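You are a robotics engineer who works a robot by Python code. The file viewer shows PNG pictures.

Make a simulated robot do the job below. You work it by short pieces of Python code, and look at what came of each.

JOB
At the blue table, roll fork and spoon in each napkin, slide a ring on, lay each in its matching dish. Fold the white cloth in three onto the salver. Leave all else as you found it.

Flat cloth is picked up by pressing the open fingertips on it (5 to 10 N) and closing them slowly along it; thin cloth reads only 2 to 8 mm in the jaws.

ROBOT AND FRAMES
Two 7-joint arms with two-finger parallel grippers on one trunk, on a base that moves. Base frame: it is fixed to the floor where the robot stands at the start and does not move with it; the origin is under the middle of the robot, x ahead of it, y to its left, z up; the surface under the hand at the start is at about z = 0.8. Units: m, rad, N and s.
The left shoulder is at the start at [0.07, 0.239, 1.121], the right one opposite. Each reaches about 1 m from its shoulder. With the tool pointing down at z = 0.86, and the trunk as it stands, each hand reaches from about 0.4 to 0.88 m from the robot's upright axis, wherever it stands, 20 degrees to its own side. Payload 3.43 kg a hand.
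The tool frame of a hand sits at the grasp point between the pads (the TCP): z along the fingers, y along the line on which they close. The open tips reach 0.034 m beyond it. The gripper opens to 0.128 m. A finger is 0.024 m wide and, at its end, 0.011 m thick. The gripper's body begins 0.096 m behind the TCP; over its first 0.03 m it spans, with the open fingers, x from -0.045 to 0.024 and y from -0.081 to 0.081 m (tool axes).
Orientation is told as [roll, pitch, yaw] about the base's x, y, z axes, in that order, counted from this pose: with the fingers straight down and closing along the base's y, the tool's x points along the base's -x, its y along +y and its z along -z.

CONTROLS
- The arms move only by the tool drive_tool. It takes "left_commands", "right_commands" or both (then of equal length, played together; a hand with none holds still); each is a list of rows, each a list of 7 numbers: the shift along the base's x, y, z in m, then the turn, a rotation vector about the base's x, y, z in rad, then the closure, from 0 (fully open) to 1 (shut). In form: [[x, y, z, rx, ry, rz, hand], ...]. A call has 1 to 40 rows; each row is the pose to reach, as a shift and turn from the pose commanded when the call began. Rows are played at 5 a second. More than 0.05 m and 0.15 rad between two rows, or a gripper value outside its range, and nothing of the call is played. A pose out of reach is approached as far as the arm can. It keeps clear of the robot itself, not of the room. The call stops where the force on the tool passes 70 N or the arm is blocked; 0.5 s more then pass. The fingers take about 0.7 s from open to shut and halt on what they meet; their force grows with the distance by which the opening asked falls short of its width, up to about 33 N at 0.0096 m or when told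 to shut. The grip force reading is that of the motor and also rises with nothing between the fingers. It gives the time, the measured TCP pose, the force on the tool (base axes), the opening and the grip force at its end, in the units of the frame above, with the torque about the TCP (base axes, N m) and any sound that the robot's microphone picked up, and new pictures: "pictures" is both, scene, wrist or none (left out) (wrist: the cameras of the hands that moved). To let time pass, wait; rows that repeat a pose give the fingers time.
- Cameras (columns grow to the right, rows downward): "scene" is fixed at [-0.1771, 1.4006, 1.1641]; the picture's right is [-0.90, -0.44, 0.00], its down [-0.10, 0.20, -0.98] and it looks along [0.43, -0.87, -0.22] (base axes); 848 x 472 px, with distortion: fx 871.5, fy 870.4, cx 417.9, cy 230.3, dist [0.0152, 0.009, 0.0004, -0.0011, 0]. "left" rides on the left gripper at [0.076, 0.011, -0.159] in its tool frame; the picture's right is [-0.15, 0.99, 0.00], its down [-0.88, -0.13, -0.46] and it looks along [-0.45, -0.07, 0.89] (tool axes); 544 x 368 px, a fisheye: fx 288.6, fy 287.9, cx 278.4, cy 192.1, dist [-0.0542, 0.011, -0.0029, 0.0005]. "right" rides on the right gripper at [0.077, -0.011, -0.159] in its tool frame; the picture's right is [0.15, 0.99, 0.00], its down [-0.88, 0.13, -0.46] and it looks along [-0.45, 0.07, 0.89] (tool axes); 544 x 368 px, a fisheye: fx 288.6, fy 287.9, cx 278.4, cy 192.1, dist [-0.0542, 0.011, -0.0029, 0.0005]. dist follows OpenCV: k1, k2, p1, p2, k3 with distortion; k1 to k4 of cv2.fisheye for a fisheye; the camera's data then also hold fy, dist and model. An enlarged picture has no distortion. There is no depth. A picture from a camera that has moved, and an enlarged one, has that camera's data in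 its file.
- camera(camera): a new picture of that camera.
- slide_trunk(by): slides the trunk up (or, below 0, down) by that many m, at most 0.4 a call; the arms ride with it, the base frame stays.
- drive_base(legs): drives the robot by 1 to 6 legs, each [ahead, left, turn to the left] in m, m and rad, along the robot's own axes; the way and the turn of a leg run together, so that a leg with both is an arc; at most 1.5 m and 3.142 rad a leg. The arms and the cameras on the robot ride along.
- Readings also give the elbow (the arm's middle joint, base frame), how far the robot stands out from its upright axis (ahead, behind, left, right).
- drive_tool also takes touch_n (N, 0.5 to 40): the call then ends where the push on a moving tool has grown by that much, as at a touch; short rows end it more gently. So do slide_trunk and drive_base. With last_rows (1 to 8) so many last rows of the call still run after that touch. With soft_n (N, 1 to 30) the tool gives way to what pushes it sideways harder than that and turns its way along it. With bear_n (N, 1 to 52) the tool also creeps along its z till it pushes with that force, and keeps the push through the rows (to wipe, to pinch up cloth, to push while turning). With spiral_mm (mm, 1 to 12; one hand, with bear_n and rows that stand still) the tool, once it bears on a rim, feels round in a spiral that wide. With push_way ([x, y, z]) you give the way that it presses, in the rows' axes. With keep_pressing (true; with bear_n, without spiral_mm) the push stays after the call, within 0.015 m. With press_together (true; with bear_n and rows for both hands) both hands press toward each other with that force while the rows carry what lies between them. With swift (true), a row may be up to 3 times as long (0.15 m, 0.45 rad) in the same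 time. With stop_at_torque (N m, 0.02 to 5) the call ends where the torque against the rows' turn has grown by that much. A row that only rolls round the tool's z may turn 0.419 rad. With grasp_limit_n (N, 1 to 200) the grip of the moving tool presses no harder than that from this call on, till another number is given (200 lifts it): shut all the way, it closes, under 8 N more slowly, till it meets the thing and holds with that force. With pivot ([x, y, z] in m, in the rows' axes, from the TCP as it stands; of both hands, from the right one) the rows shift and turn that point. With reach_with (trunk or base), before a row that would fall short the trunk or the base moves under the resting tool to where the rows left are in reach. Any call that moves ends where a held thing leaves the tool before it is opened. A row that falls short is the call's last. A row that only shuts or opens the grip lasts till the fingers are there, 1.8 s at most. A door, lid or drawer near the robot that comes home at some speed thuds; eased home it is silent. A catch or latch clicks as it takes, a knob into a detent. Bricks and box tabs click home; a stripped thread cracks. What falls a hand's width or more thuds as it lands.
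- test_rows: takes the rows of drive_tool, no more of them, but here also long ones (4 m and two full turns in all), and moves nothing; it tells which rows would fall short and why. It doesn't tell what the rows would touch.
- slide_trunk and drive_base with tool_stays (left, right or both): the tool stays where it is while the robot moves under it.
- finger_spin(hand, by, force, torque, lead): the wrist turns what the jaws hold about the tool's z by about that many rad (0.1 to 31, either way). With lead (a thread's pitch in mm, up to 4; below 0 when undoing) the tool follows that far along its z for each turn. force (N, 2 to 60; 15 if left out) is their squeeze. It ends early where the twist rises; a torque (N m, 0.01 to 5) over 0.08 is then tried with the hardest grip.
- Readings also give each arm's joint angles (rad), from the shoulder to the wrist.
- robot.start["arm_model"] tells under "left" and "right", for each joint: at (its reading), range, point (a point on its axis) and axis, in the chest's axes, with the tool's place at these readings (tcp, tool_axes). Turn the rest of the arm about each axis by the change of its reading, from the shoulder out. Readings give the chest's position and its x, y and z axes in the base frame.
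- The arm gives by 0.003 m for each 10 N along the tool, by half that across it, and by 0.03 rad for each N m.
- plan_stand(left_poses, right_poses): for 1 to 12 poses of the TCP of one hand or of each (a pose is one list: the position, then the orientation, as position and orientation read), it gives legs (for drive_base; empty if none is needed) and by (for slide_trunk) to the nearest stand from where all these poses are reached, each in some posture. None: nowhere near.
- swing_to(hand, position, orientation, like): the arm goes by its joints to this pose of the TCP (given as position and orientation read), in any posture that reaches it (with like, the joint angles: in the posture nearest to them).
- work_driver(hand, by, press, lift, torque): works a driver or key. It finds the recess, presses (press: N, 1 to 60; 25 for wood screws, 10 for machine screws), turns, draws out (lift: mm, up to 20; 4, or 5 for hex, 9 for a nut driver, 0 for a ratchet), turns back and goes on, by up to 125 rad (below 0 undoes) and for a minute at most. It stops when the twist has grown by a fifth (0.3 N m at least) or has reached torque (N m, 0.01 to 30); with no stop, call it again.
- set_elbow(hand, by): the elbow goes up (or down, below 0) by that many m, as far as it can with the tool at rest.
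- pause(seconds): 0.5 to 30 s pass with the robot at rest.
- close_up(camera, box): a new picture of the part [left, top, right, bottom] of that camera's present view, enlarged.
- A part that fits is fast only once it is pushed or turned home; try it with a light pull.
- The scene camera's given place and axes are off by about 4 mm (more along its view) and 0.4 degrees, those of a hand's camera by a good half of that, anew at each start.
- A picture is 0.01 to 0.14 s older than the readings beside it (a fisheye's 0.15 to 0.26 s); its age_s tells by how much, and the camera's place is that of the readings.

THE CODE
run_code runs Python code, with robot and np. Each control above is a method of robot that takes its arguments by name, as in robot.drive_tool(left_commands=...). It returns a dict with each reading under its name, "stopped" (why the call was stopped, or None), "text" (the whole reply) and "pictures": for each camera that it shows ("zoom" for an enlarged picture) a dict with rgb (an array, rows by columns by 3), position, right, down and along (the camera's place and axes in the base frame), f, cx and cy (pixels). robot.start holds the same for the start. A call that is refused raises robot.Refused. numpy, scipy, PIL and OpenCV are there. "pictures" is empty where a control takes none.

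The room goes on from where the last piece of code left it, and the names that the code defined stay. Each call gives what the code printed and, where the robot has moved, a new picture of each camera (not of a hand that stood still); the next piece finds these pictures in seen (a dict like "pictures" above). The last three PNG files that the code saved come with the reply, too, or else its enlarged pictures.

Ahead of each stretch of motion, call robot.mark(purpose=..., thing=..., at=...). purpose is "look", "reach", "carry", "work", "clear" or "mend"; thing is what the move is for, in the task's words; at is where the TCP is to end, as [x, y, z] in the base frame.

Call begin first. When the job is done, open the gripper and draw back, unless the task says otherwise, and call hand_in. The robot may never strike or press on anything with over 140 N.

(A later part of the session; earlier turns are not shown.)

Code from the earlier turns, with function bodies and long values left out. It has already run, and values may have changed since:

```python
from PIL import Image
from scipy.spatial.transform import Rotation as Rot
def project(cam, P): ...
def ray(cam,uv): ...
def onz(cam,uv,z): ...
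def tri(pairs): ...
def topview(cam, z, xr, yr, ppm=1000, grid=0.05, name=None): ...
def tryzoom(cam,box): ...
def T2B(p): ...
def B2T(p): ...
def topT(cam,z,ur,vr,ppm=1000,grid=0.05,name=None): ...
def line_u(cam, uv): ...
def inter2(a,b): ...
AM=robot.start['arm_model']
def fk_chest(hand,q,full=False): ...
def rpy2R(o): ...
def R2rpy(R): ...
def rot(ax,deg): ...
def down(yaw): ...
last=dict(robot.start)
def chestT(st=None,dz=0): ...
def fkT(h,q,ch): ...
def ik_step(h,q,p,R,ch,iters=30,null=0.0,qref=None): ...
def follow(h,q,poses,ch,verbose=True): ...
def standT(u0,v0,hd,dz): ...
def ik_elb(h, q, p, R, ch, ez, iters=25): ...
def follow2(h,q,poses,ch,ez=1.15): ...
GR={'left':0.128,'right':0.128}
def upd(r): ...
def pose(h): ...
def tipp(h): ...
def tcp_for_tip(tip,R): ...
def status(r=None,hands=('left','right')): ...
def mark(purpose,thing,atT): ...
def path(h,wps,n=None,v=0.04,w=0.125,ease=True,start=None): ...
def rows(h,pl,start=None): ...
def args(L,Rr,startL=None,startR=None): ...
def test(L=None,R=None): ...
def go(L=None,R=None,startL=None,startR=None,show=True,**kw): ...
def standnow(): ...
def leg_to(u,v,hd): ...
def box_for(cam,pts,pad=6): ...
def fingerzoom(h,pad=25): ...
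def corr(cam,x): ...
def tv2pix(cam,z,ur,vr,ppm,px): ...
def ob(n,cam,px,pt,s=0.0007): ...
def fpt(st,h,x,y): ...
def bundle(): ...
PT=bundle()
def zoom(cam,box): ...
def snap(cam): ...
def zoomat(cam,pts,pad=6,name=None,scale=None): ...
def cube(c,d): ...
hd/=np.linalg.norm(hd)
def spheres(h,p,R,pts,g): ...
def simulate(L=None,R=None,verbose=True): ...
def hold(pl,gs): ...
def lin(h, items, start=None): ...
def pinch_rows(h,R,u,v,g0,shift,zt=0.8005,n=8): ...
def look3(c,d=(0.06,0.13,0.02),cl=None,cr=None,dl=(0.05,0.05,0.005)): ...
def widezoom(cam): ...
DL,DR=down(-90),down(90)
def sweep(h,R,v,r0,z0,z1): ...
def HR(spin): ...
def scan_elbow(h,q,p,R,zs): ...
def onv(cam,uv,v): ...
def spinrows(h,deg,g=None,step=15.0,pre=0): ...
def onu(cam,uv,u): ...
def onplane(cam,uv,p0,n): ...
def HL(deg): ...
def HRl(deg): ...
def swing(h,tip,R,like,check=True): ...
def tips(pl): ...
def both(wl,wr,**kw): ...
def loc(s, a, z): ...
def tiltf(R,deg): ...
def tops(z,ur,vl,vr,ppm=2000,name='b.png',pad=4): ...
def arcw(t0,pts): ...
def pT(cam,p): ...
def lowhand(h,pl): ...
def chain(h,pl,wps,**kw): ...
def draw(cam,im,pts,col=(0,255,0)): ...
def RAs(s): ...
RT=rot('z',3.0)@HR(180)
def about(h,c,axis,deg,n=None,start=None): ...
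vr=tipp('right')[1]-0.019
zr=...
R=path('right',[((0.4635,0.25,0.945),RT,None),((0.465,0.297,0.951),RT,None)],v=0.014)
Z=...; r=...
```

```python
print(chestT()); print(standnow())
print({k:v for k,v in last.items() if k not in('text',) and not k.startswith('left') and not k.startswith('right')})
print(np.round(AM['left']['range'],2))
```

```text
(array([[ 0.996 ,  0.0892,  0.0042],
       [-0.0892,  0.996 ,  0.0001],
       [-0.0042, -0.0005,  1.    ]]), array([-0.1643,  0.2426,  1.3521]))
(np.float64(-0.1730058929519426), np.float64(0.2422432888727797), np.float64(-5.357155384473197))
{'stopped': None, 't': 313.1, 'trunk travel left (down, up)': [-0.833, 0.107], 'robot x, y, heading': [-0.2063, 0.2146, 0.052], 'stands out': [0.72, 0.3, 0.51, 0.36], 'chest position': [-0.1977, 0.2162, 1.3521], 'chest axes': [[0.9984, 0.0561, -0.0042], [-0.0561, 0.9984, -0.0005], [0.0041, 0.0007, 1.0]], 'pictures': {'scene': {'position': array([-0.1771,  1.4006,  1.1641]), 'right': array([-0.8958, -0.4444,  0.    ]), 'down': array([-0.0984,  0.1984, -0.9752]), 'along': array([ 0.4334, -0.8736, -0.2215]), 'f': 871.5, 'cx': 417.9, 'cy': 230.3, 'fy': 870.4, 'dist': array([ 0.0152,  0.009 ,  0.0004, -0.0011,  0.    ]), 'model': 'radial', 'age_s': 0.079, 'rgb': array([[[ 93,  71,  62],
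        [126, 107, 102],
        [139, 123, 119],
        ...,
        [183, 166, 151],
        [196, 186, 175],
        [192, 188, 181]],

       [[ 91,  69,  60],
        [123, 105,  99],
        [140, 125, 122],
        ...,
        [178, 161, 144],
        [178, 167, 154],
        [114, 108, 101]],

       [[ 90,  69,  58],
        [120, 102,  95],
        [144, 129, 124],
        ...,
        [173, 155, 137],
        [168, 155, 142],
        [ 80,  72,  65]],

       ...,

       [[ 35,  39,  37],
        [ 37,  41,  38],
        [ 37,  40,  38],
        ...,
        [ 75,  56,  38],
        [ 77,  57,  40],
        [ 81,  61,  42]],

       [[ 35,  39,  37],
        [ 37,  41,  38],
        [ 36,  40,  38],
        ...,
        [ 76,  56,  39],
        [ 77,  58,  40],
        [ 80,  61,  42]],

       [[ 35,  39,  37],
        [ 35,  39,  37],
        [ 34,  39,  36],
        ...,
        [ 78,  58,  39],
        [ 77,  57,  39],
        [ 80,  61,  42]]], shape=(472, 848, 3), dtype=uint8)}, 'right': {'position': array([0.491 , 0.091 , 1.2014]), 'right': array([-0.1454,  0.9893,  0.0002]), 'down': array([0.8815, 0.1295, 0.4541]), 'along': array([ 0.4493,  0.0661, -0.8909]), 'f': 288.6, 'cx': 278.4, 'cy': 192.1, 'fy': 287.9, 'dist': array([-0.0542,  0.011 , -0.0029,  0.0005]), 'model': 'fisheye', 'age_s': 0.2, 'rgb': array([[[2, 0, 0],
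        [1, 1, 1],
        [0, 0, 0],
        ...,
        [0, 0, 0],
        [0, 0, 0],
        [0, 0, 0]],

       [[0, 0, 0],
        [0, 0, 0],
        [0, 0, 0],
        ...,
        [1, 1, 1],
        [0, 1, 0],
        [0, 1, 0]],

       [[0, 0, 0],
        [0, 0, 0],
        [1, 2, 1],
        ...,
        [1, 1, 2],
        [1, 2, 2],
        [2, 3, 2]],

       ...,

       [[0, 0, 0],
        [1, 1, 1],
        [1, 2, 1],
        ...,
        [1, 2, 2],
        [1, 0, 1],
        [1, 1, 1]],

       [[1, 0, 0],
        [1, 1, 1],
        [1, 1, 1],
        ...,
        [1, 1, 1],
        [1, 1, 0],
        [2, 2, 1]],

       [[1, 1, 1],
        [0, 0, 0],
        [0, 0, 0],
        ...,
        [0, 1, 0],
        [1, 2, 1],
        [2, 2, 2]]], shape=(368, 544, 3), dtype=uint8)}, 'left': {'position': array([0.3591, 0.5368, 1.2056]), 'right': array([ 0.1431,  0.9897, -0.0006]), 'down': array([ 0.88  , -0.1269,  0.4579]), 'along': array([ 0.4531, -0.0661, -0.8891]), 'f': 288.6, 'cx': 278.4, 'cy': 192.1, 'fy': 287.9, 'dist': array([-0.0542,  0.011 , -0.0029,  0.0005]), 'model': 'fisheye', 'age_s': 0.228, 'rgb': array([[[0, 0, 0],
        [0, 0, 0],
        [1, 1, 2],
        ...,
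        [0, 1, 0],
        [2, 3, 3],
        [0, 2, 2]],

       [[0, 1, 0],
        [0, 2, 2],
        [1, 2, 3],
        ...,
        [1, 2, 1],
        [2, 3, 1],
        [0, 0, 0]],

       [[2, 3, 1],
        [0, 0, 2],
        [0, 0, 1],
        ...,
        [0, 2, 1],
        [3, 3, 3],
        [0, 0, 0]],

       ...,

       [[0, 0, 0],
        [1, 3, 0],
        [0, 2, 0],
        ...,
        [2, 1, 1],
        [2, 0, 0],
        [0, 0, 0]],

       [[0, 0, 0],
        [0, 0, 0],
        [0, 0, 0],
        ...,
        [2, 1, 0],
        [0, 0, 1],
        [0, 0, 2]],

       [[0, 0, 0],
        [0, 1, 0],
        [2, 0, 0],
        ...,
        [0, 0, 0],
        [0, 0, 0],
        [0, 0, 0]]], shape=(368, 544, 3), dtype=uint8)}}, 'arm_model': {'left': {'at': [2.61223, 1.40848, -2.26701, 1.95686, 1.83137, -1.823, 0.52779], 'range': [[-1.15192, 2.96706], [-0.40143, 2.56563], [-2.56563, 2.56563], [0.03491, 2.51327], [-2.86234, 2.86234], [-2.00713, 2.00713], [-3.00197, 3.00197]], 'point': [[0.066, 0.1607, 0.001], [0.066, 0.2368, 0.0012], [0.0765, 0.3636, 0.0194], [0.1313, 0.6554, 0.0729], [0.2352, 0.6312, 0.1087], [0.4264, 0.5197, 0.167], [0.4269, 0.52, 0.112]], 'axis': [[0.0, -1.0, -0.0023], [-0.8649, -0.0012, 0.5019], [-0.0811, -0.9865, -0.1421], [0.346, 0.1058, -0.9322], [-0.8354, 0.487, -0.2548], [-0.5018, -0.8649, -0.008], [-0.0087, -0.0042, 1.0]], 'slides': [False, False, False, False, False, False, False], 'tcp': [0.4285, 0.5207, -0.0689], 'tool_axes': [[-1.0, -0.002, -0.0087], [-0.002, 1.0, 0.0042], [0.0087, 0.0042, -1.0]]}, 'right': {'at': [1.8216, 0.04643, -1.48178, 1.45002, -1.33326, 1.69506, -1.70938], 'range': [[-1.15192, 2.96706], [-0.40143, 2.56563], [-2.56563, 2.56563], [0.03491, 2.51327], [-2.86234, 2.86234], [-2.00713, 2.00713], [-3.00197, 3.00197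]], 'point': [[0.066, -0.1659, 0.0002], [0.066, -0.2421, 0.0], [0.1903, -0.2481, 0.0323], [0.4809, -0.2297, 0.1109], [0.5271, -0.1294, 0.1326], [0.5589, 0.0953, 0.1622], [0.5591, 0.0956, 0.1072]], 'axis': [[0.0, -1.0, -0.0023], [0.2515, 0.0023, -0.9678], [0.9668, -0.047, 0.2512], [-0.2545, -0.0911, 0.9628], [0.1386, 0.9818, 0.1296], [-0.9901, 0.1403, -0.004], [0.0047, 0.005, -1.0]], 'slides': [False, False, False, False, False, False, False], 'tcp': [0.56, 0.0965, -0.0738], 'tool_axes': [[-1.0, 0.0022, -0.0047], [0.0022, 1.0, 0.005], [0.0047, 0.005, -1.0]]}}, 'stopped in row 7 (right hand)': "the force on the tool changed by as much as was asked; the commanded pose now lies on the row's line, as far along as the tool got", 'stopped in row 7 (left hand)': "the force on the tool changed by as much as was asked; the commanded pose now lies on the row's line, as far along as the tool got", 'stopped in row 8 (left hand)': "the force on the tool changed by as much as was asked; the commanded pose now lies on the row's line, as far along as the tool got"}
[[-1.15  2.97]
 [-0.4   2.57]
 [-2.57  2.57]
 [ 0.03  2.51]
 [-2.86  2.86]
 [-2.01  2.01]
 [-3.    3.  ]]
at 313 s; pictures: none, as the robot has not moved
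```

```python
def chs(u,v,hd_,z): 
    C=rot('z',hd_); return C,np.array([u,v,z])+C@np.array([0.009,0,0])
def ccl(S): return (np.hypot(np.maximum(S[:,1]+0.365,0),np.maximum(S[:,2]-1.045,0))-S[:,3]).min()
def solve(h,q,tip,R_,ch,it=40):
    p=tcp_for_tip(tip,R_); q=np.array(q,float)
    p0,Ra_,_,_=fkT(h,q,ch); rv=Rot.from_matrix(R_@Ra_.T).as_rotvec(); n=int(max(np.linalg.norm(p-p0)/0.08,np.linalg.norm(rv)/0.3))+1
    for i in range(1,n+1): q,ep,er,pts=ik_step(h,q,p0+(p-p0)*i/n,Rot.from_rotvec(rv*i/n).as_matrix()@Ra_,ch,iters=6 if i<n else 25,null=0.02)
    return q,ep+0.3*er,spheres(h,p,R_,pts,0.03),pts
def LT(deg,R_=None): return rot('v',-deg)@(DL if R_ is None else R_)
qL0=[1.19,0.43,-1.54,1.54,1.22,-1.44,-0.33]; qR0=[1.075,0.0,-1.15,0.93,-2.2,1.57,2.25]
two=[('far',(0.462,-0.03,0.801),(0.462,-0.18,0.801)),('flap',(0.33,-0.03,0.815),(0.33,-0.18,0.815)),('near',(0.222,-0.03,0.801),(0.222,-0.18,0.801)),('arc',(0.36,-0.03,0.92),(0.36,-0.18,0.92)),('H',(0.49,-0.03,0.825),(0.49,-0.18,0.825))]
def evalst(u,v,hd_,z,verbose=False):
    ch=chs(u,v,hd_,z); ql=qL0; qr=qR0; out=[]
    for nm,a,b in two:
        ql,el,Sl,pl_=solve('left',ql,a,DL,ch); qr,er,Sr,pr_=solve('right',qr,b,DR,ch)
        dd=(np.linalg.norm(Sl[:,None,:3]-Sr[None,:,:3],axis=2)-Sl[:,None,3]-Sr[None,:,3]).min()
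        out.append((max(el,er),ccl(Sr),dd))
        if verbose: print(nm,np.round(ql,2),np.round(qr,2),'err %.3f %.3f counter %.3f arms %.3f'%(el,er,ccl(Sr),dd),np.round(pr_[3],2))
    o=np.array(out); return o[:,0].max(),o[:,1].min(),o[:,2].min()
import time; t0=time.time()
for (u,v) in [(-0.12,0.2),(-0.12,0.1),(-0.18,0.05),(-0.06,0.2),(-0.06,0.28)]:
    for hd_ in (-15,-35,-50):
        for z in (1.35,1.44):
            print((u,v,hd_,z),np.round(evalst(u,v,hd_,z),3))
print(time.time()-t0)
```

```text
(-0.12, 0.2, -15, 1.35) [0.    0.007 0.05 ]
(-0.12, 0.2, -15, 1.44) [0.   0.06 0.05]
(-0.12, 0.2, -35, 1.35) [ 0.    -0.014  0.05 ]
(-0.12, 0.2, -35, 1.44) [0.016 0.061 0.047]
(-0.12, 0.2, -50, 1.35) [0.151 0.043 0.05 ]
(-0.12, 0.2, -50, 1.44) [0.171 0.074 0.05 ]
(-0.12, 0.1, -15, 1.35) [ 0.    -0.037  0.05 ]
(-0.12, 0.1, -15, 1.44) [0.    0.024 0.05 ]
(-0.12, 0.1, -35, 1.35) [ 0.    -0.035  0.05 ]
(-0.12, 0.1, -35, 1.44) [0.003 0.03  0.05 ]
(-0.12, 0.1, -50, 1.35) [0.185 0.015 0.05 ]
(-0.12, 0.1, -50, 1.44) [0.246 0.021 0.05 ]
(-0.18, 0.05, -15, 1.35) [ 0.    -0.048  0.05 ]
(-0.18, 0.05, -15, 1.44) [0.    0.017 0.05 ]
(-0.18, 0.05, -35, 1.35) [1.103 0.027 0.055]
(-0.18, 0.05, -35, 1.44) [1.622 0.043 0.055]
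(-0.18, 0.05, -50, 1.35) [ 1.253 -0.05   0.055]
(-0.18, 0.05, -50, 1.44) [ 0.385 -0.037  0.05 ]
(-0.06, 0.2, -15, 1.35) [0.    0.008 0.05 ]
(-0.06, 0.2, -15, 1.44) [0.    0.061 0.05 ]
(-0.06, 0.2, -35, 1.35) [ 0.    -0.013  0.05 ]
(-0.06, 0.2, -35, 1.44) [0.    0.053 0.05 ]
(-0.06, 0.2, -50, 1.35) [ 0.    -0.007  0.05 ]
(-0.06, 0.2, -50, 1.44) [2.056 0.069 0.055]
(-0.06, 0.28, -15, 1.35) [0.   0.04 0.05]
(-0.06, 0.28, -15, 1.44) [0.    0.079 0.05 ]
(-0.06, 0.28, -35, 1.35) [0.    0.021 0.05 ]
(-0.06, 0.28, -35, 1.44) [0.    0.079 0.05 ]
(-0.06, 0.28, -50, 1.35) [0.006 0.048 0.043]
(-0.06, 0.28, -50, 1.44) [1.984 0.079 0.044]
2.2074217796325684
at 313 s; pictures: none, as the robot has not moved
```

```python
sc=snap('scene')
for px in [(800,97),(718,93),(640,88),(545,88),(483,88)]:
    print(px,np.round(B2T(onz(sc,px,1.043)[0]),2))
qLn=last['left_joint angles']
fp=np.array(PT['fork2'] if 'fork2' in PT else list(PT.values())[0]); print(PT,hd)
for (u,v,hd_) in [(-0.06,0.2,-20),(-0.06,0.22,-30),(-0.06,0.26,-35),(-0.03,0.22,-25),(-0.06,0.15,-25),(0.0,0.24,-30)]:
  for z in (1.25,1.35,1.44):
    ch=chs(u,v,hd_,z); o=[]
    for tip,R_ in [((0.58,-0.178,0.812),LT(40)),((0.72,-0.178,0.812),LT(40))]:
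        q,e,S,pts=solve('left',qLn,tip,R_,ch); o.append(e)
    for tip in [(0.64,0.141,0.813),(0.728,0.096,0.813)]:
        q,e,S,pts=solve('left',qL0,tip,down(63-180),ch); o.append(e)
    for tip in [(0.64,0.141,0.813),(0.728,0.096,0.813)]:
        q,e,S,pts=solve('right',qR0,tip,down(63),ch); o.append(e)
    print((u,v,hd_,z),np.round(o,3),np.round(evalst(u,v,hd_,z),3))
```

```text
(800, 97) [-0.14 -0.3   1.04]
(718, 93) [-0.01 -0.36  1.04]
(640, 88) [ 0.14 -0.46  1.04]
(545, 88) [ 0.33 -0.39  1.04]
(483, 88) [ 0.45 -0.34  1.04]
{'fork1_end': array([0.6292, 0.2302, 0.819 ]), 'fork1_neck': array([0.5692, 0.1124, 0.8186]), 'fork2_end': array([0.6738, 0.2075, 0.8187]), 'fork2_neck': array([0.6138, 0.0897, 0.8187]), 'green_FL': array([0.473 , 0.0244, 0.8023]), 'green_FR': array([ 0.4727, -0.2352,  0.8023]), 'green_NL': array([0.2137, 0.0241, 0.8023]), 'green_NR': array([ 0.2132, -0.2335,  0.8023]), 'pink_FL': array([0.4715, 0.4042, 0.8023]), 'pink_FR': array([0.4726, 0.1446, 0.8022]), 'pink_NL': array([0.2137, 0.404 , 0.8023]), 'pink_NR': array([0.2136, 0.1439, 0.8023]), 'rest_c': array([0.5969, 0.2234, 0.8069]), 'ring1_top': array([0.6553, 0.2932, 0.8269]), 'ring2_top': array([0.253 , 0.092 , 0.8277]), 'spoon1_bowl': array([0.6479, 0.0472, 0.8214]), 'spoon1_end': array([0.7184, 0.1848, 0.8192]), 'spoon2_bowl': array([0.6922, 0.0244, 0.822 ]), 'spoon2_end': array([0.7623, 0.1624, 0.8188]), 'tineA': array([0.5566, 0.0675, 0.82  ]), 'tineB': array([0.54  , 0.0756, 0.8198])} [0.454 0.891 0.   ]
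(-0.06, 0.2, -20, 1.25) [0.    0.044 0.    0.    0.    0.147] [ 0.    -0.051  0.05 ]
(-0.06, 0.2, -20, 1.35) [0.    0.088 0.    0.    0.06  0.132] [0.    0.001 0.05 ]
(-0.06, 0.2, -20, 1.44) [0.213 0.103 0.    0.025 0.15  0.161] [0.    0.058 0.05 ]
(-0.06, 0.22, -30, 1.25) [0.    0.    0.    0.    0.187 0.305] [ 0.    -0.057  0.05 ]
(-0.06, 0.22, -30, 1.35) [0.    0.015 0.    0.    0.213 0.209] [ 0.    -0.004  0.05 ]
(-0.06, 0.22, -30, 1.44) [0.    0.063 0.    0.    0.325 0.281] [0.    0.062 0.05 ]
(-0.06, 0.26, -35, 1.25) [0.    0.    0.    0.    0.365 0.357] [ 0.    -0.049  0.05 ]
(-0.06, 0.26, -35, 1.35) [0.    0.027 0.    0.    0.264 0.287] [0.    0.009 0.05 ]
(-0.06, 0.26, -35, 1.44) [0.02  0.075 0.    0.    0.307 0.28 ] [0.    0.075 0.05 ]
(-0.03, 0.22, -25, 1.25) [0.   0.   0.   0.   0.   0.19] [ 0.    -0.049  0.05 ]
(-0.03, 0.22, -25, 1.35) [0.    0.056 0.    0.    0.061 0.132] [0.    0.001 0.05 ]
(-0.03, 0.22, -25, 1.44) [0.039 0.071 0.    0.    0.121 0.2  ] [0.    0.065 0.05 ]
(-0.06, 0.15, -25, 1.25) [0.    0.    0.    0.    0.295 0.292] [ 0.    -0.062  0.05 ]
(-0.06, 0.15, -25, 1.35) [0.    0.    0.    0.    0.19  0.305] [ 0.    -0.024  0.05 ]
(-0.06, 0.15, -25, 1.44) [0.    0.031 0.    0.    0.336 0.262] [0.    0.038 0.05 ]
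(0.0, 0.24, -30, 1.25) [0.    0.    0.    0.    0.    0.248] [ 0.    -0.048  0.05 ]
(0.0, 0.24, -30, 1.35) [0.    0.    0.    0.    0.068 0.255] [0.    0.004 0.05 ]
(0.0, 0.24, -30, 1.44) [0.    0.045 0.    0.    0.227 0.241] [0.   0.07 0.05]
at 313 s; pictures: none, as the robot has not moved
```

```python
z1=zoom('scene',[560,30,848,200]); Image.fromarray(z1['rgb']).save('a.png')
st=robot.start['pictures']
Image.fromarray(np.hstack([st['left']['rgb'],st['right']['rgb']])).save('b.png')
Image.fromarray(st['scene']['rgb']).save('c.png')
```

```text
at 313 s; pictures: a.png, b.png, c.png
```

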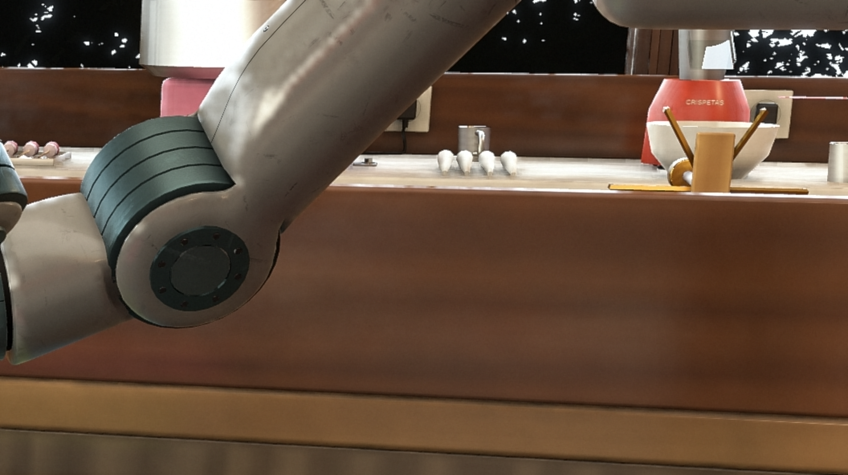

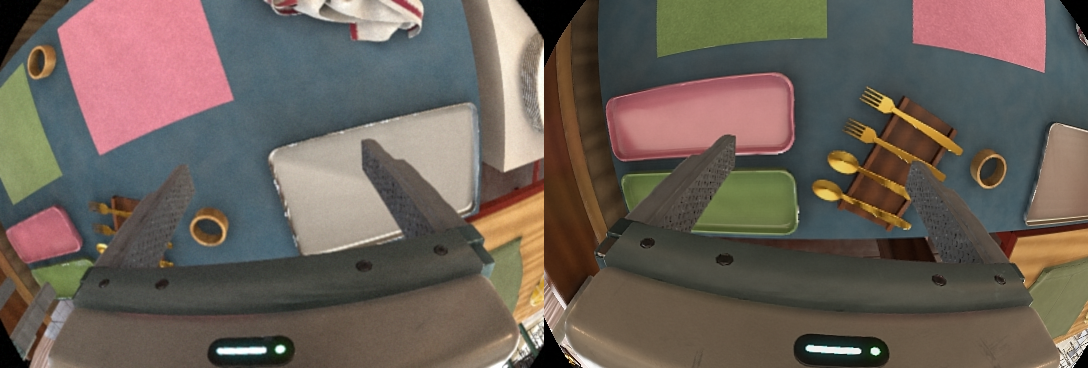

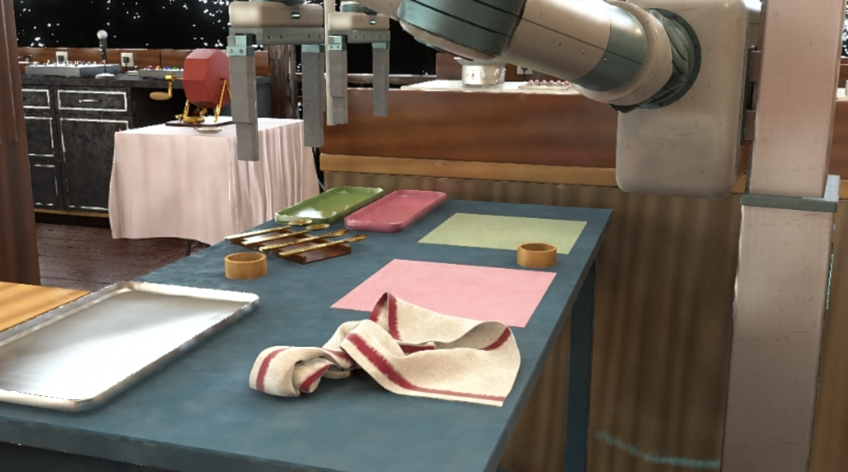

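```python
for px in [(335,187),(600,192),(845,198),(20,181)]:
    print('top',px,np.round(onv(z1,px,-0.375)[0],3))
for px in [(5,377),(430,395),(845,418)]:
    print('trim',px,np.round(onv(z1,px,-0.375)[0],3))
print(np.round(onv(sc,(325,155),-0.375)[0],3),np.round(onv(sc,(410,90),-0.375)[0],3))
```

```text
top (335, 187) [ 0.086 -0.375  1.032]
top (600, 192) [-0.088 -0.375  1.034]
top (845, 198) [-0.239 -0.375  1.034]
top (20, 181) [ 0.307 -0.375  1.031]
trim (5, 377) [ 0.312 -0.375  0.887]
trim (430, 395) [ 0.012 -0.375  0.889]
trim (845, 418) [-0.255 -0.375  0.887]
[ 0.817 -0.375  0.883] [ 0.616 -0.375  1.033]
at 313 s; pictures: none, as the robot has not moved
```

```python
def sim_from(q,pls,ch,verbose=True):
    # q: dict of joints, pls: dict of plans
    n=max(len(p) for p in pls.values() if p); S={};Q={};E={};err={}
    for h in ('left','right'):
        qq=np.array(q[h]); pl=pls.get(h)
        if not pl:
            p,Rm,_,_=fkT(h,qq,ch); pl=[(p,Rm,GR[h])]
        pl=pl+[pl[-1]]*(n-len(pl)); S[h]=[];err[h]=0
        for p,Rm,g in pl:
            qq,ep,er,pts=ik_step(h,qq,p,Rm,ch,null=0.02); S[h].append(spheres(h,p,Rm,pts,g)); err[h]=max(err[h],ep+0.3*er)
        Q[h]=qq;E[h]=pts[3]
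    d=[(np.linalg.norm(a[:,None,:3]-b[None,:,:3],axis=2)-a[:,None,3]-b[None,:,3]).min() for a,b in zip(S['left'],S['right'])]
    if verbose:
        print('arms %.3f counter R %.3f L %.3f'%(min(d),min(ccl(s) for s in S['right']),min(ccl(s) for s in S['left'])),{h:round(e,3) for h,e in err.items()})
        for h in Q: print('   ',h,np.round(Q[h],2),'elbow',np.round(E[h],2))
    return Q
def qnow(): return {h:np.array(last[h+'_joint angles']) for h in ('left','right')}
def pose_q(h,q,ch): p,Rm,_,_=fkT(h,q,ch); return p,Rm
ST=(-0.04,0.21,-28)
tr=tipp('right')
Ra=lin('right',[(tr+[0,0,-0.004],RT,None),(None,None,0.066),(None,None,0.08),(tr+[0.0005,-0.012,-0.004],None,0.086)])
for park in [(0.25,0.06,1.02),(0.27,0.05,1.06),(0.23,0.07,1.0)]:
    R=chain('right',Ra,[((0.469,0.22,0.947),RT,0.086),((0.465,0.165,0.952),RT,0.08),((0.38,0.12,0.99),rot('u',-40)@RT,0.06),(park,down(-95),0.04)])
    Q=sim_from(qnow(),{'right':R},chestT())
    ch2=chs(*ST,1.352)
    sim_from(Q,{'right':[(*pose_q('right',Q['right'],ch2),0.04)]},ch2)
    s0=pose_q('left',Q['left'],ch2); print('left rides to',np.round(s0[0],3),'right to',np.round(pose_q('right',Q['right'],ch2)[0],3))
    L=path('left',[((0.585,-0.15,0.89),LT(45),None),((0.585,-0.178,0.815),LT(40),None)],start=s0)
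    sim_from(Q,{'left':L},ch2); print()
```

```text
arms 0.012 counter R 0.054 L 0.627 {'left': np.float64(0.0), 'right': np.float64(0.0)}
    left [ 1.02  0.55 -1.75  2.1  -0.1  -1.67  0.14] elbow [0.26 0.64 1.15]
    right [ 1.28  0.66 -1.43  2.3  -1.76  1.7   0.04] elbow [ 0.2  -0.27  1.25]
arms 0.148 counter R 0.152 L 0.383 {'left': np.float64(0.0), 'right': np.float64(0.0)}
    left [ 1.02  0.55 -1.74  2.1  -0.1  -1.67  0.14] elbow [0.52 0.41 1.15]
    right [ 1.29  0.67 -1.44  2.3  -1.76  1.68  0.04] elbow [ 0.1  -0.41  1.26]
left rides to [0.557 0.041 0.967] right to [ 0.28  -0.124  1.056]
arms 0.023 counter R 0.152 L 0.137 {'left': np.float64(0.0), 'right': np.float64(0.0)}
    left [ 0.93 -0.12 -1.46  0.98  0.24 -1.45  0.16] elbow [0.4  0.15 1.11]
    right [ 1.37  0.67 -1.53  2.3  -1.75  1.62  0.05] elbow [ 0.11 -0.42  1.28]

arms 0.012 counter R 0.054 L 0.627 {'left': np.float64(0.0), 'right': np.float64(0.0)}
    left [ 1.02  0.55 -1.75  2.1  -0.1  -1.67  0.14] elbow [0.26 0.64 1.15]
    right [ 1.38  0.68 -1.4   2.26 -1.66  1.7  -0.01] elbow [ 0.2  -0.28  1.29]
arms 0.185 counter R 0.187 L 0.383 {'left': np.float64(0.0), 'right': np.float64(0.0)}
    left [ 1.02  0.55 -1.74  2.1  -0.1  -1.67  0.14] elbow [0.52 0.41 1.15]
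    right [ 1.39  0.68 -1.42  2.26 -1.66  1.69 -0.01] elbow [ 0.1  -0.42  1.29]
left rides to [0.557 0.041 0.967] right to [ 0.294 -0.141  1.096]
arms 0.014 counter R 0.187 L 0.137 {'left': np.float64(0.0), 'right': np.float64(0.0)}
    left [ 0.93 -0.12 -1.46  0.98  0.24 -1.45  0.16] elbow [0.4  0.15 1.11]
    right [ 1.46  0.69 -1.51  2.26 -1.64  1.62 -0.01] elbow [ 0.11 -0.42  1.32]

arms 0.012 counter R 0.054 L 0.627 {'left': np.float64(0.0), 'right': np.float64(0.0)}
    left [ 1.02  0.55 -1.75  2.1  -0.1  -1.67  0.14] elbow [0.26 0.64 1.15]
    right [ 1.24  0.64 -1.45  2.34 -1.82  1.7   0.1 ] elbow [ 0.2  -0.27  1.24]
arms 0.127 counter R 0.134 L 0.383 {'left': np.float64(0.0), 'right': np.float64(0.0)}
    left [ 1.02  0.55 -1.74  2.1  -0.1  -1.67  0.14] elbow [0.52 0.41 1.15]
    right [ 1.25  0.64 -1.47  2.34 -1.82  1.69  0.1 ] elbow [ 0.11 -0.4   1.24]
left rides to [0.557 0.041 0.967] right to [ 0.265 -0.107  1.036]
arms 0.015 counter R 0.134 L 0.137 {'left': np.float64(0.0), 'right': np.float64(0.0)}
    left [ 0.93 -0.12 -1.46  0.98  0.24 -1.45  0.16] elbow [0.4  0.15 1.11]
    right [ 1.32  0.65 -1.55  2.34 -1.81  1.62  0.12] elbow [ 0.11 -0.41  1.26]
at 313 s; pictures: none, as the robot has not moved
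```

```python
for park in [(0.24,-0.03,1.04),(0.24,-0.07,1.05)]:
    R=chain('right',Ra,[((0.469,0.22,0.947),RT,0.086),((0.465,0.165,0.955),RT,0.08),((0.38,0.10,1.01),rot('u',-45)@RT,0.06),(park,down(-95),0.04)])
    Q=sim_from(qnow(),{'right':R},chestT())
    ch2=chs(*ST,1.352)
    sim_from(Q,{'right':[(*pose_q('right',Q['right'],ch2),0.04)]},ch2)
    s0=pose_q('left',Q['left'],ch2); print('left rides to',np.round(s0[0],3),'right to',np.round(pose_q('right',Q['right'],ch2)[0],3))
    for lean in (30,40):
        L=path('left',[((0.585,-0.15,0.89),LT(lean+5),None),((0.585,-0.178,0.815),LT(lean),None)],start=s0)
        sim_from(Q,{'left':L},ch2)
    print()
```

```text
arms 0.012 counter R 0.059 L 0.627 {'left': np.float64(0.0), 'right': np.float64(0.0)}
    left [ 1.02  0.55 -1.75  2.1  -0.1  -1.67  0.14] elbow [0.26 0.64 1.15]
    right [ 1.27  0.91 -1.34  2.36 -1.71  1.7  -0.16] elbow [ 0.13 -0.35  1.27]
arms 0.232 counter R 0.138 L 0.383 {'left': np.float64(0.0), 'right': np.float64(0.0)}
    left [ 1.02  0.55 -1.74  2.1  -0.1  -1.67  0.14] elbow [0.52 0.41 1.15]
    right [ 1.28  0.91 -1.35  2.36 -1.71  1.69 -0.16] elbow [ 0.01 -0.45  1.28]
left rides to [0.557 0.041 0.967] right to [ 0.236 -0.203  1.076]
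arms 0.104 counter R 0.138 L 0.137 {'left': np.float64(0.0), 'right': np.float64(0.0)}
    left [ 0.97 -0.11 -1.39  0.95  0.42 -1.42  0.05] elbow [0.41 0.15 1.12]
    right [ 1.36  0.92 -1.45  2.36 -1.7   1.63 -0.15] elbow [ 0.01 -0.45  1.3 ]
arms 0.089 counter R 0.138 L 0.137 {'left': np.float64(0.0), 'right': np.float64(0.0)}
    left [ 0.93 -0.12 -1.46  0.98  0.24 -1.45  0.16] elbow [0.4  0.15 1.11]
    right [ 1.36  0.92 -1.45  2.36 -1.7   1.63 -0.15] elbow [ 0.01 -0.45  1.3 ]

arms 0.012 counter R 0.059 L 0.627 {'left': np.float64(0.0), 'right': np.float64(0.0)}
    left [ 1.02  0.55 -1.75  2.1  -0.1  -1.67  0.14] elbow [0.26 0.64 1.15]
    right [ 1.26  1.01 -1.29  2.34 -1.68  1.7  -0.27] elbow [ 0.09 -0.37  1.28]
arms 0.272 counter R 0.102 L 0.383 {'left': np.float64(0.0), 'right': np.float64(0.0)}
    left [ 1.02  0.55 -1.74  2.1  -0.1  -1.67  0.14] elbow [0.52 0.41 1.15]
    right [ 1.27  1.01 -1.31  2.34 -1.68  1.69 -0.27] elbow [-0.03 -0.46  1.29]
left rides to [0.557 0.041 0.967] right to [ 0.22  -0.24   1.086]
arms 0.140 counter R 0.102 L 0.137 {'left': np.float64(0.0), 'right': np.float64(0.0)}
    left [ 0.97 -0.11 -1.39  0.95  0.42 -1.42  0.05] elbow [0.41 0.15 1.12]
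    right [ 1.35  1.02 -1.4   2.34 -1.67  1.64 -0.27] elbow [-0.03 -0.46  1.3 ]
arms 0.118 counter R 0.102 L 0.137 {'left': np.float64(0.0), 'right': np.float64(0.0)}
    left [ 0.93 -0.12 -1.46  0.98  0.24 -1.45  0.16] elbow [0.4  0.15 1.11]
    right [ 1.35  1.02 -1.4   2.34 -1.67  1.64 -0.27] elbow [-0.03 -0.46  1.3 ]
at 313 s; pictures: none, as the robot has not moved
```

```python
R=chain('right',Ra,[((0.469,0.22,0.947),RT,0.086),((0.467,0.16,0.957),RT,0.08)],v=0.03)
r=test(None,R); d=simulate(None,R)
if 'every row' in r['text']:
    mark('clear','ring',(0.24,-0.03,1.074))
    r=go(None,R); status(hands=['left'])
    Z=look3((0.465,0.30,0.95),d=(0.045,0.14,0.035),cl=(0.46,0.36,0.95),dl=(0.05,0.07,0.02),cr=(0.464,0.26,0.95))
```

```text
TEST 0 10 every row is in reach
arm-arm min 0.013 at row 0, end 0.140; counter 0.167; lowest link z {'left': np.float64(0.932), 'right': np.float64(0.897)}
   left [ 1.06  0.55 -1.8   2.09 -0.08 -1.66  0.19] elbow [0.27 0.64 1.16]
   right [ 0.7   0.3  -0.63  0.83 -0.94  1.49 -1.78] elbow [ 0.16 -0.14  1.05]
t 315.9 stopped: None {}
  right tip [0.4674 0.1601 0.9573] z [-0.055  0.998 -0.001] y [ 0.998  0.055 -0.005] w 0.0803 gf 0.0 F [ 1.02 -0.65  1.9 ] M [-0.314 -0.005  0.29 ]
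       q [0.695, 0.3, -0.616, 0.852, -0.956, 1.489, -1.759] elbow [ 0.154 -0.136  1.051]
t 315.9 stopped: None {}
  left tip [0.4735 0.3224 0.9445] z [ 0.864  0.037 -0.502] y [ 0.503 -0.055  0.863] w 0.0118 gf 24.6 F [ 0.84 -2.55 -0.7 ] M [ 0.244 -0.127  0.38 ]
       q [1.091, 0.541, -1.834, 2.098, -0.065, -1.672, 0.216] elbow [0.273 0.638 1.168]
at 316 s; pictures: scene, right, a.png, b.png, c.png
```

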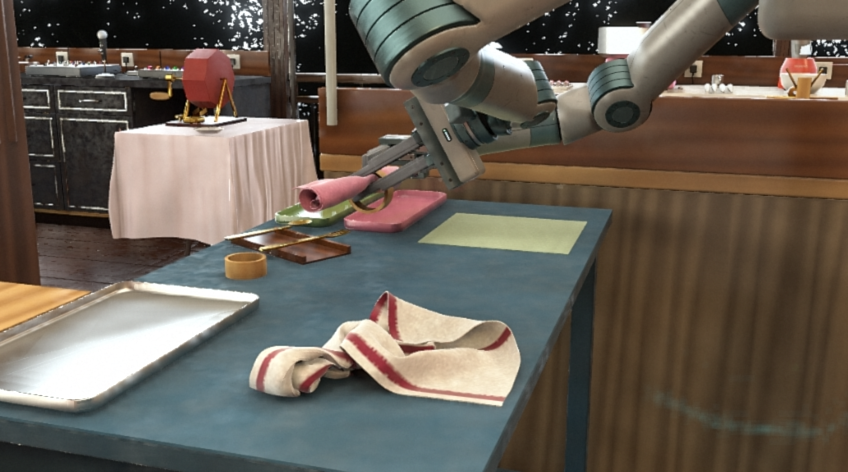

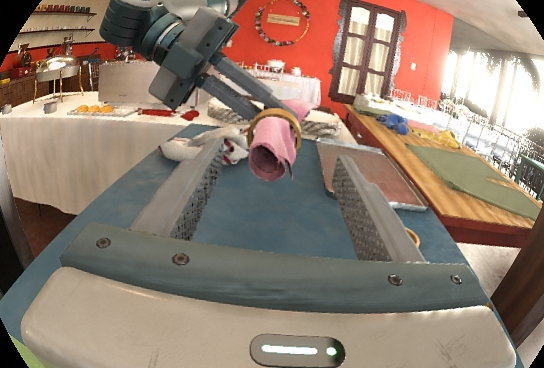

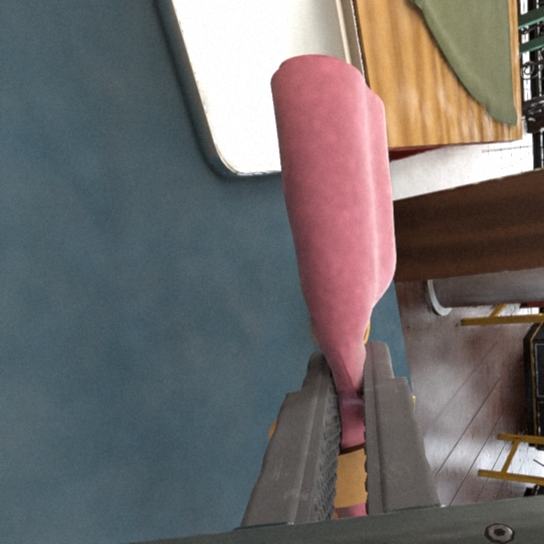

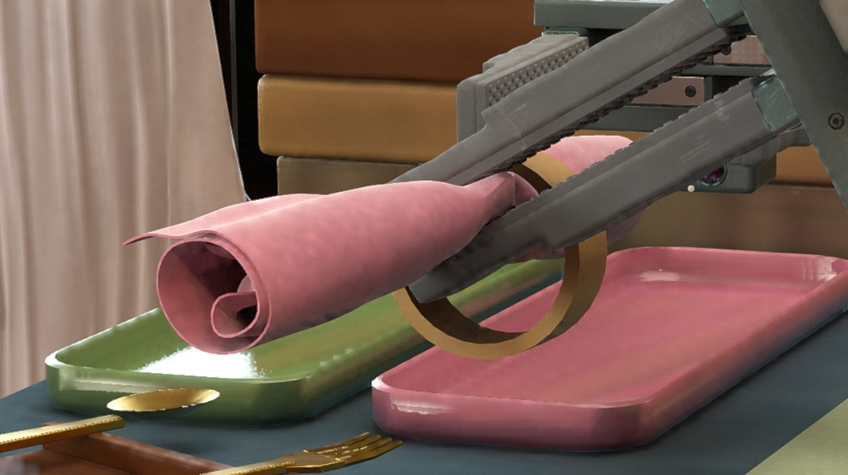

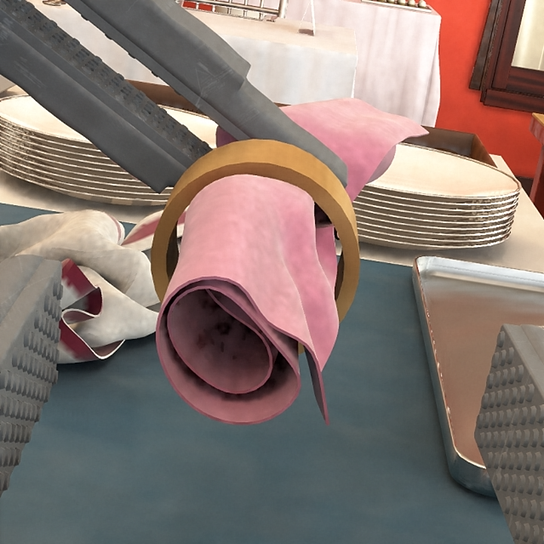

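```python
R=path('right',[((0.38,0.10,1.015),rot('u',-45)@RT,0.06),((0.24,-0.03,1.04),down(-95),0.04)])
r=test(None,R); d=simulate(None,R)
if 'every row' in r['text']:
    r=go(None,R)
    ch2=chs(*ST,chestT()[1][2]); Q=qnow()
    for f in (0,0.33,0.66,1):
        s0=np.array(standnow()); s=s0+(np.array(ST)-s0)*f; c=chs(*s,chestT()[1][2])
        p,Rm,pts,_=fkT('right',Q['right'],c); print(f,round(ccl(spheres('right',p,Rm,pts,0.04)),3),np.round(pts[3],2),np.round(p,2),np.round(fkT('left',Q['left'],c)[0],3))
    print(leg_to(*ST))
```

```text
TEST 0 15 every row is in reach
arm-arm min 0.137 at row 1, end 0.235; counter 0.059; lowest link z {'left': np.float64(0.932), 'right': np.float64(0.923)}
   left [ 1.05  0.55 -1.78  2.09 -0.08 -1.65  0.17] elbow [0.27 0.64 1.16]
   right [ 1.27  0.91 -1.33  2.36 -1.71  1.7  -0.16] elbow [ 0.13 -0.35  1.27]
t 320.3 stopped: None {}
  right tip [ 0.2398 -0.0298  1.0393] z [-0.002  0.002 -1.   ] y [ 0.997 -0.081 -0.002] w 0.0403 gf 0.3 F [ 0.38 -0.16  0.2 ] M [0.023 0.088 0.03 ]
       q [1.176, 0.901, -1.223, 2.365, -1.721, 1.763, -0.173] elbow [ 0.122 -0.342  1.252]
0 0.145 [ 0.12 -0.35  1.25] [ 0.24 -0.03  1.08] [0.445 0.316 0.967]
0.33 0.144 [ 0.09 -0.39  1.25] [ 0.24 -0.1   1.08] [0.493 0.225 0.967]
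0.66 0.144 [ 0.05 -0.42  1.25] [ 0.24 -0.15  1.08] [0.531 0.133 0.967]
1 0.138 [ 0.   -0.45  1.25] [ 0.23 -0.2   1.08] [0.558 0.041 0.967]
[0.13755761057780627, 0.007333829159727991, -0.3951921905584123]
at 320 s; pictures: scene, right
```

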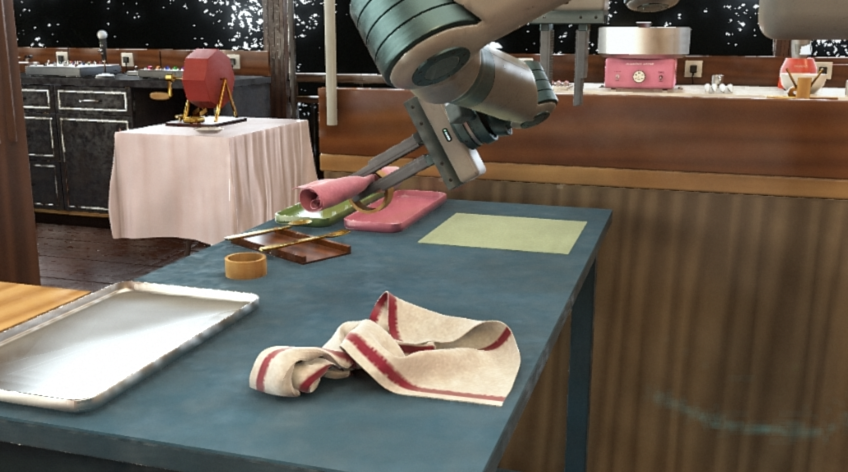

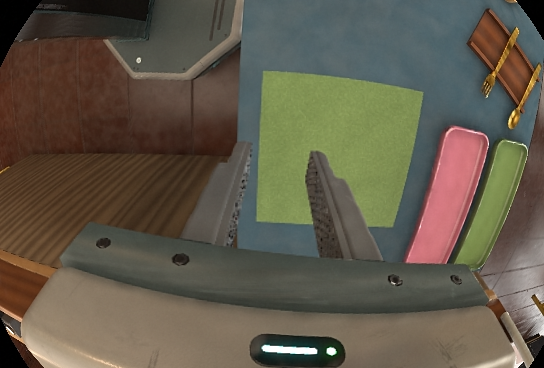

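```python
mark('carry','pink napkin roll',(0.565,-0.178,0.85))
r=upd(robot.drive_base(legs=[leg_to(*ST)])); status(r); print(standnow(),chestT()[1])
zs=zoomat('scene',cube(tipp('left'),(0.08,0.15,0.05)),name='a.png')
Image.fromarray(np.hstack([snap('left')['rgb'],snap('right')['rgb']])).save('b.png')
```

```text
t 326.2 stopped: None {}
  left tip [0.5864 0.0356 0.9441] z [ 0.812 -0.298 -0.502] y [ 0.442 -0.246  0.862] w 0.0118 gf 24.8 F [-0.25 -2.39 -0.2 ] M [ 0.169 -0.156  0.36 ]
       q [1.091, 0.541, -1.834, 2.094, -0.065, -1.67, 0.218] elbow [0.523 0.404 1.168]
  right tip [ 0.2347 -0.199   1.0394] z [-0.002  0.003 -1.   ] y [ 0.888 -0.46  -0.003] w 0.0403 gf 0.1 F [-0.01 -0.1   0.6 ] M [0.023 0.017 0.02 ]
       q [1.176, 0.901, -1.223, 2.365, -1.719, 1.763, -0.173] elbow [ 0.005 -0.44   1.252]
(np.float64(-0.03811182334077065), np.float64(0.21236972223375417), np.float64(-27.81710095360147)) [-0.0338  0.2075  1.3524]
at 326 s; pictures: scene, right, left, a.png, b.png
```

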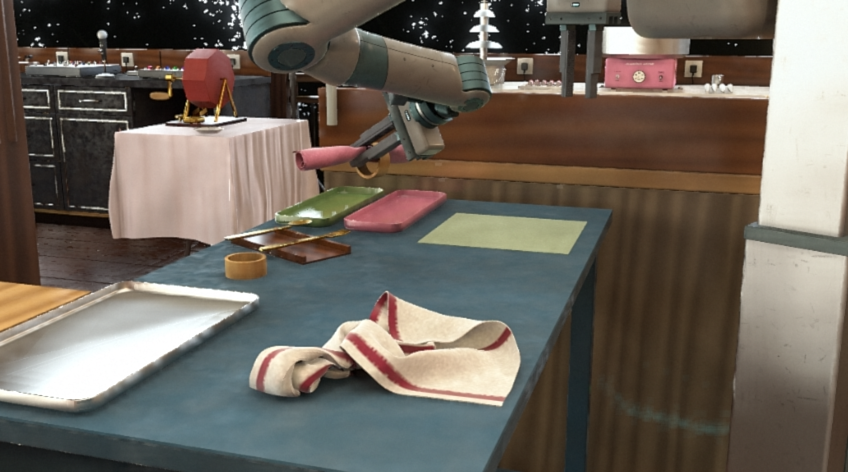

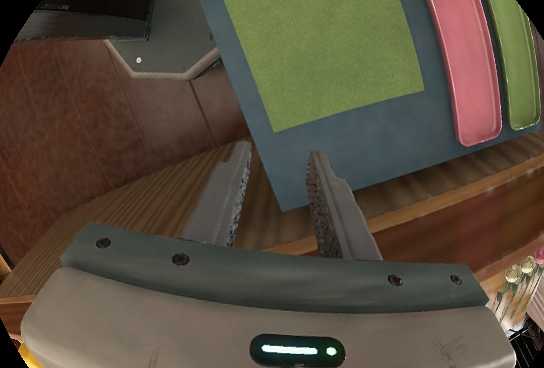

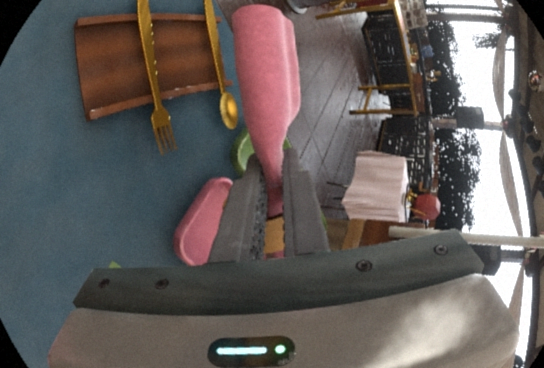

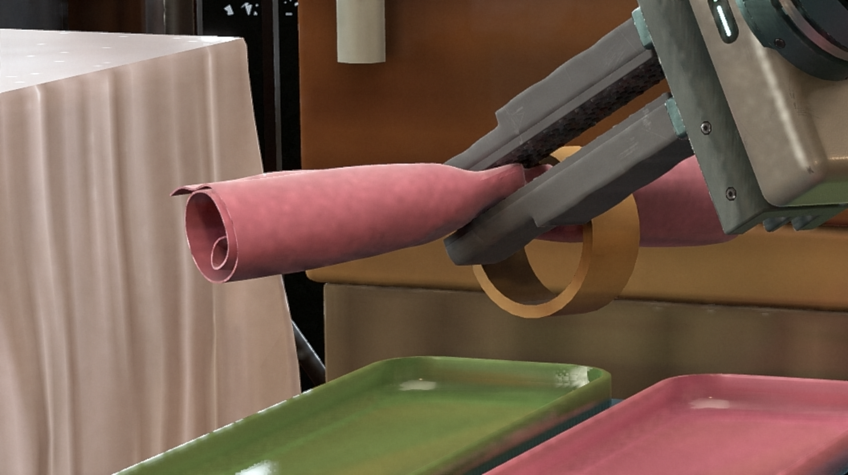

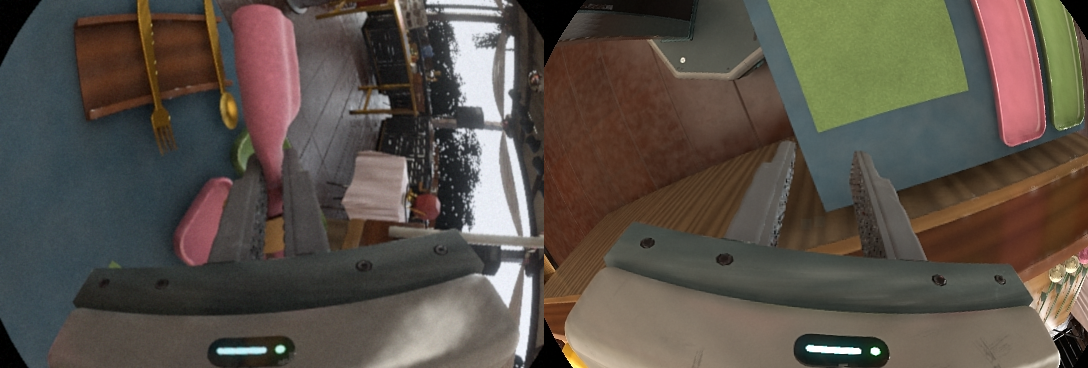

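```python
zo=np.array([0.864,0.037,-0.502]); yo=np.array([0.503,-0.055,0.863]); Ro=np.column_stack([np.cross(yo,zo),yo,zo])
a_tool=Ro.T@np.array([-0.01,1,0.04]); a_tool/=np.linalg.norm(a_tool); print(a_tool)
def align(Rm,a_tool,target):
    a=Rm@a_tool; t=np.array(target,float); t/=np.linalg.norm(t); c=np.cross(a,t)
    return Rot.from_rotvec(c/np.linalg.norm(c)*np.arcsin(np.linalg.norm(c))).as_matrix()@Rm
RP=align(LT(35),a_tool,(0,1,0)); print(np.round(RP,3))
L=path('left',[((0.587,-0.12,0.925),align(LT(42),a_tool,(0.08,1,0)),None),((0.587,-0.1765,0.865),RP,None)],v=0.025,w=0.07)
r=test(L,None); d=simulate(L,None)
if 'every row' in r['text'] and min(d)>0.04:
    mark('carry','pink napkin roll',(0.5675,-0.1765,0.845))
    r=go(L,None)
    Z=look3((0.578,-0.18,0.85),d=(0.06,0.17,0.045),cl=(0.578,-0.12,0.84),dl=(0.06,0.10,0.02),cr=(0.578,-0.25,0.84))
```

```text
[ 0.9996 -0.0255  0.0083]
[[ 0.016  0.819  0.574]
 [ 1.    -0.025  0.008]
 [ 0.021  0.573 -0.819]]
TEST 12 0 every row is in reach
arm-arm min 0.095 at row 8, end 0.104; counter 0.142; lowest link z {'left': np.float64(0.917), 'right': np.float64(1.153)}
   left [ 1.07 -0.08 -1.51  1.08  0.48 -1.51  0.14] elbow [0.43 0.15 1.15]
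   right [ 1.33  0.92 -1.42  2.35 -1.7   1.64 -0.16] elbow [ 0.01 -0.45  1.29]
t 329.1 stopped: None {}
  left tip [ 0.5868 -0.176   0.8647] z [ 0.576  0.01  -0.817] y [ 0.817 -0.027  0.576] w 0.0118 gf 24.6 F [ 0.25 -1.75 -0.5 ] M [ 0.203 -0.131  0.2  ]
       q [1.063, -0.079, -1.497, 1.096, 0.456, -1.531, 0.136] elbow [0.433 0.158 1.148]
at 329 s; pictures: scene, left, a.png, b.png, c.png
```

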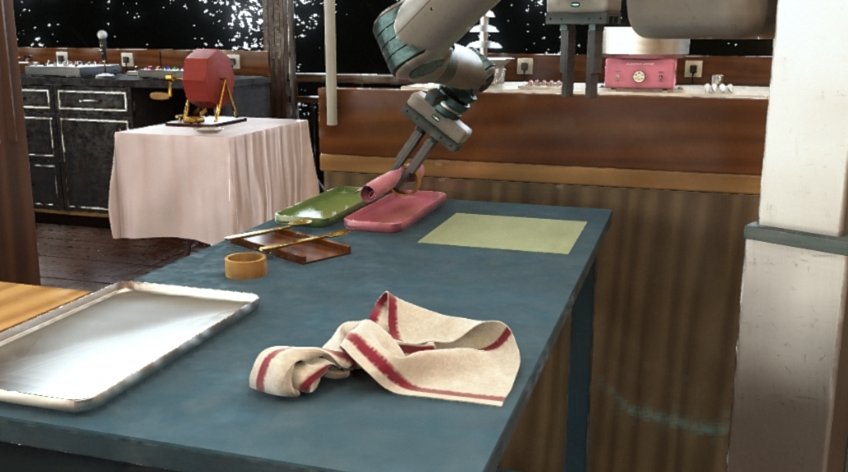

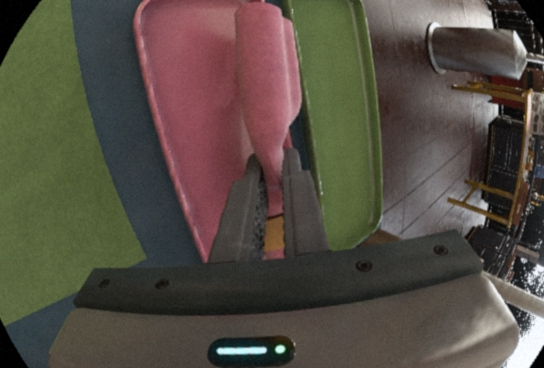

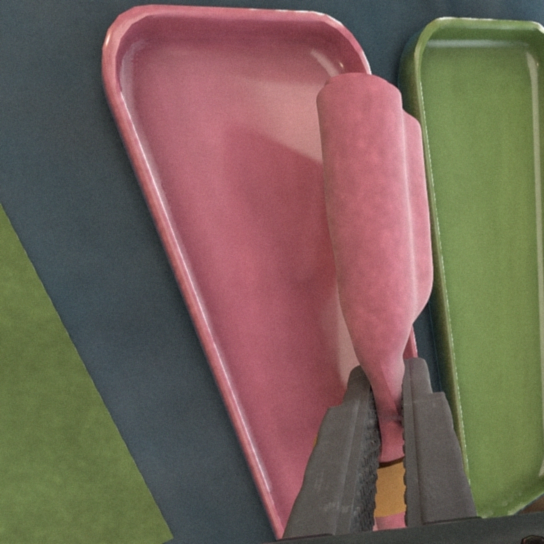

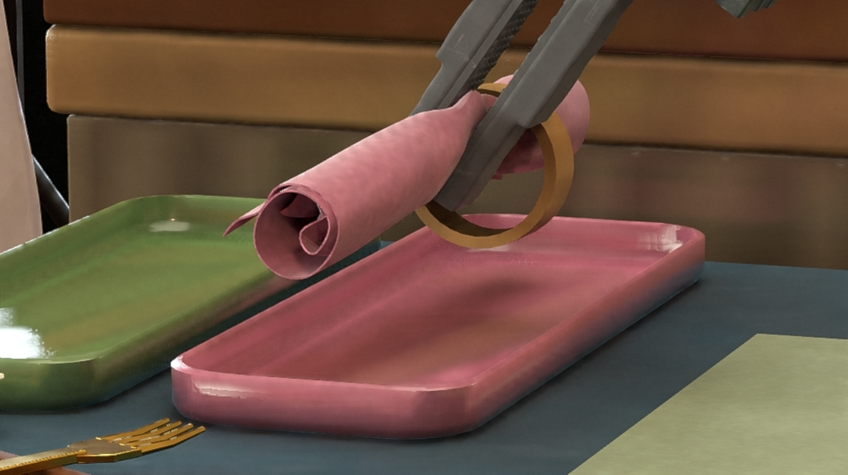

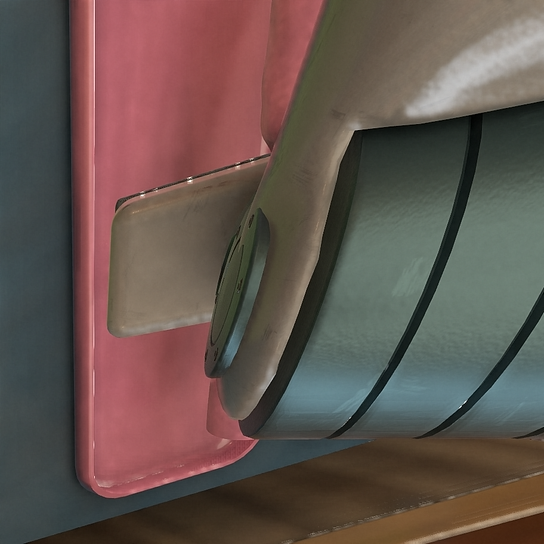

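```python
L=path('left',[((0.587,-0.1765,0.8165),RP,None)],v=0.008)
r=go(L,None,touch_n=3.5)
Z=look3((0.578,-0.18,0.83),d=(0.06,0.17,0.03),cl=(0.578,-0.12,0.82),dl=(0.06,0.10,0.02),cr=(0.578,-0.25,0.82))
```

```text
t 332.5 stopped: None {}
  left tip [ 0.5877 -0.1762  0.8169] z [ 0.574  0.004 -0.819] y [ 0.819 -0.023  0.574] w 0.0118 gf 24.8 F [-0.33 -2.28 -1.4 ] M [ 0.299 -0.307  0.25 ]
       q [1.007, -0.11, -1.513, 0.974, 0.414, -1.421, 0.136] elbow [0.415 0.152 1.128]
at 332 s; pictures: scene, left, a.png, b.png, c.png
```

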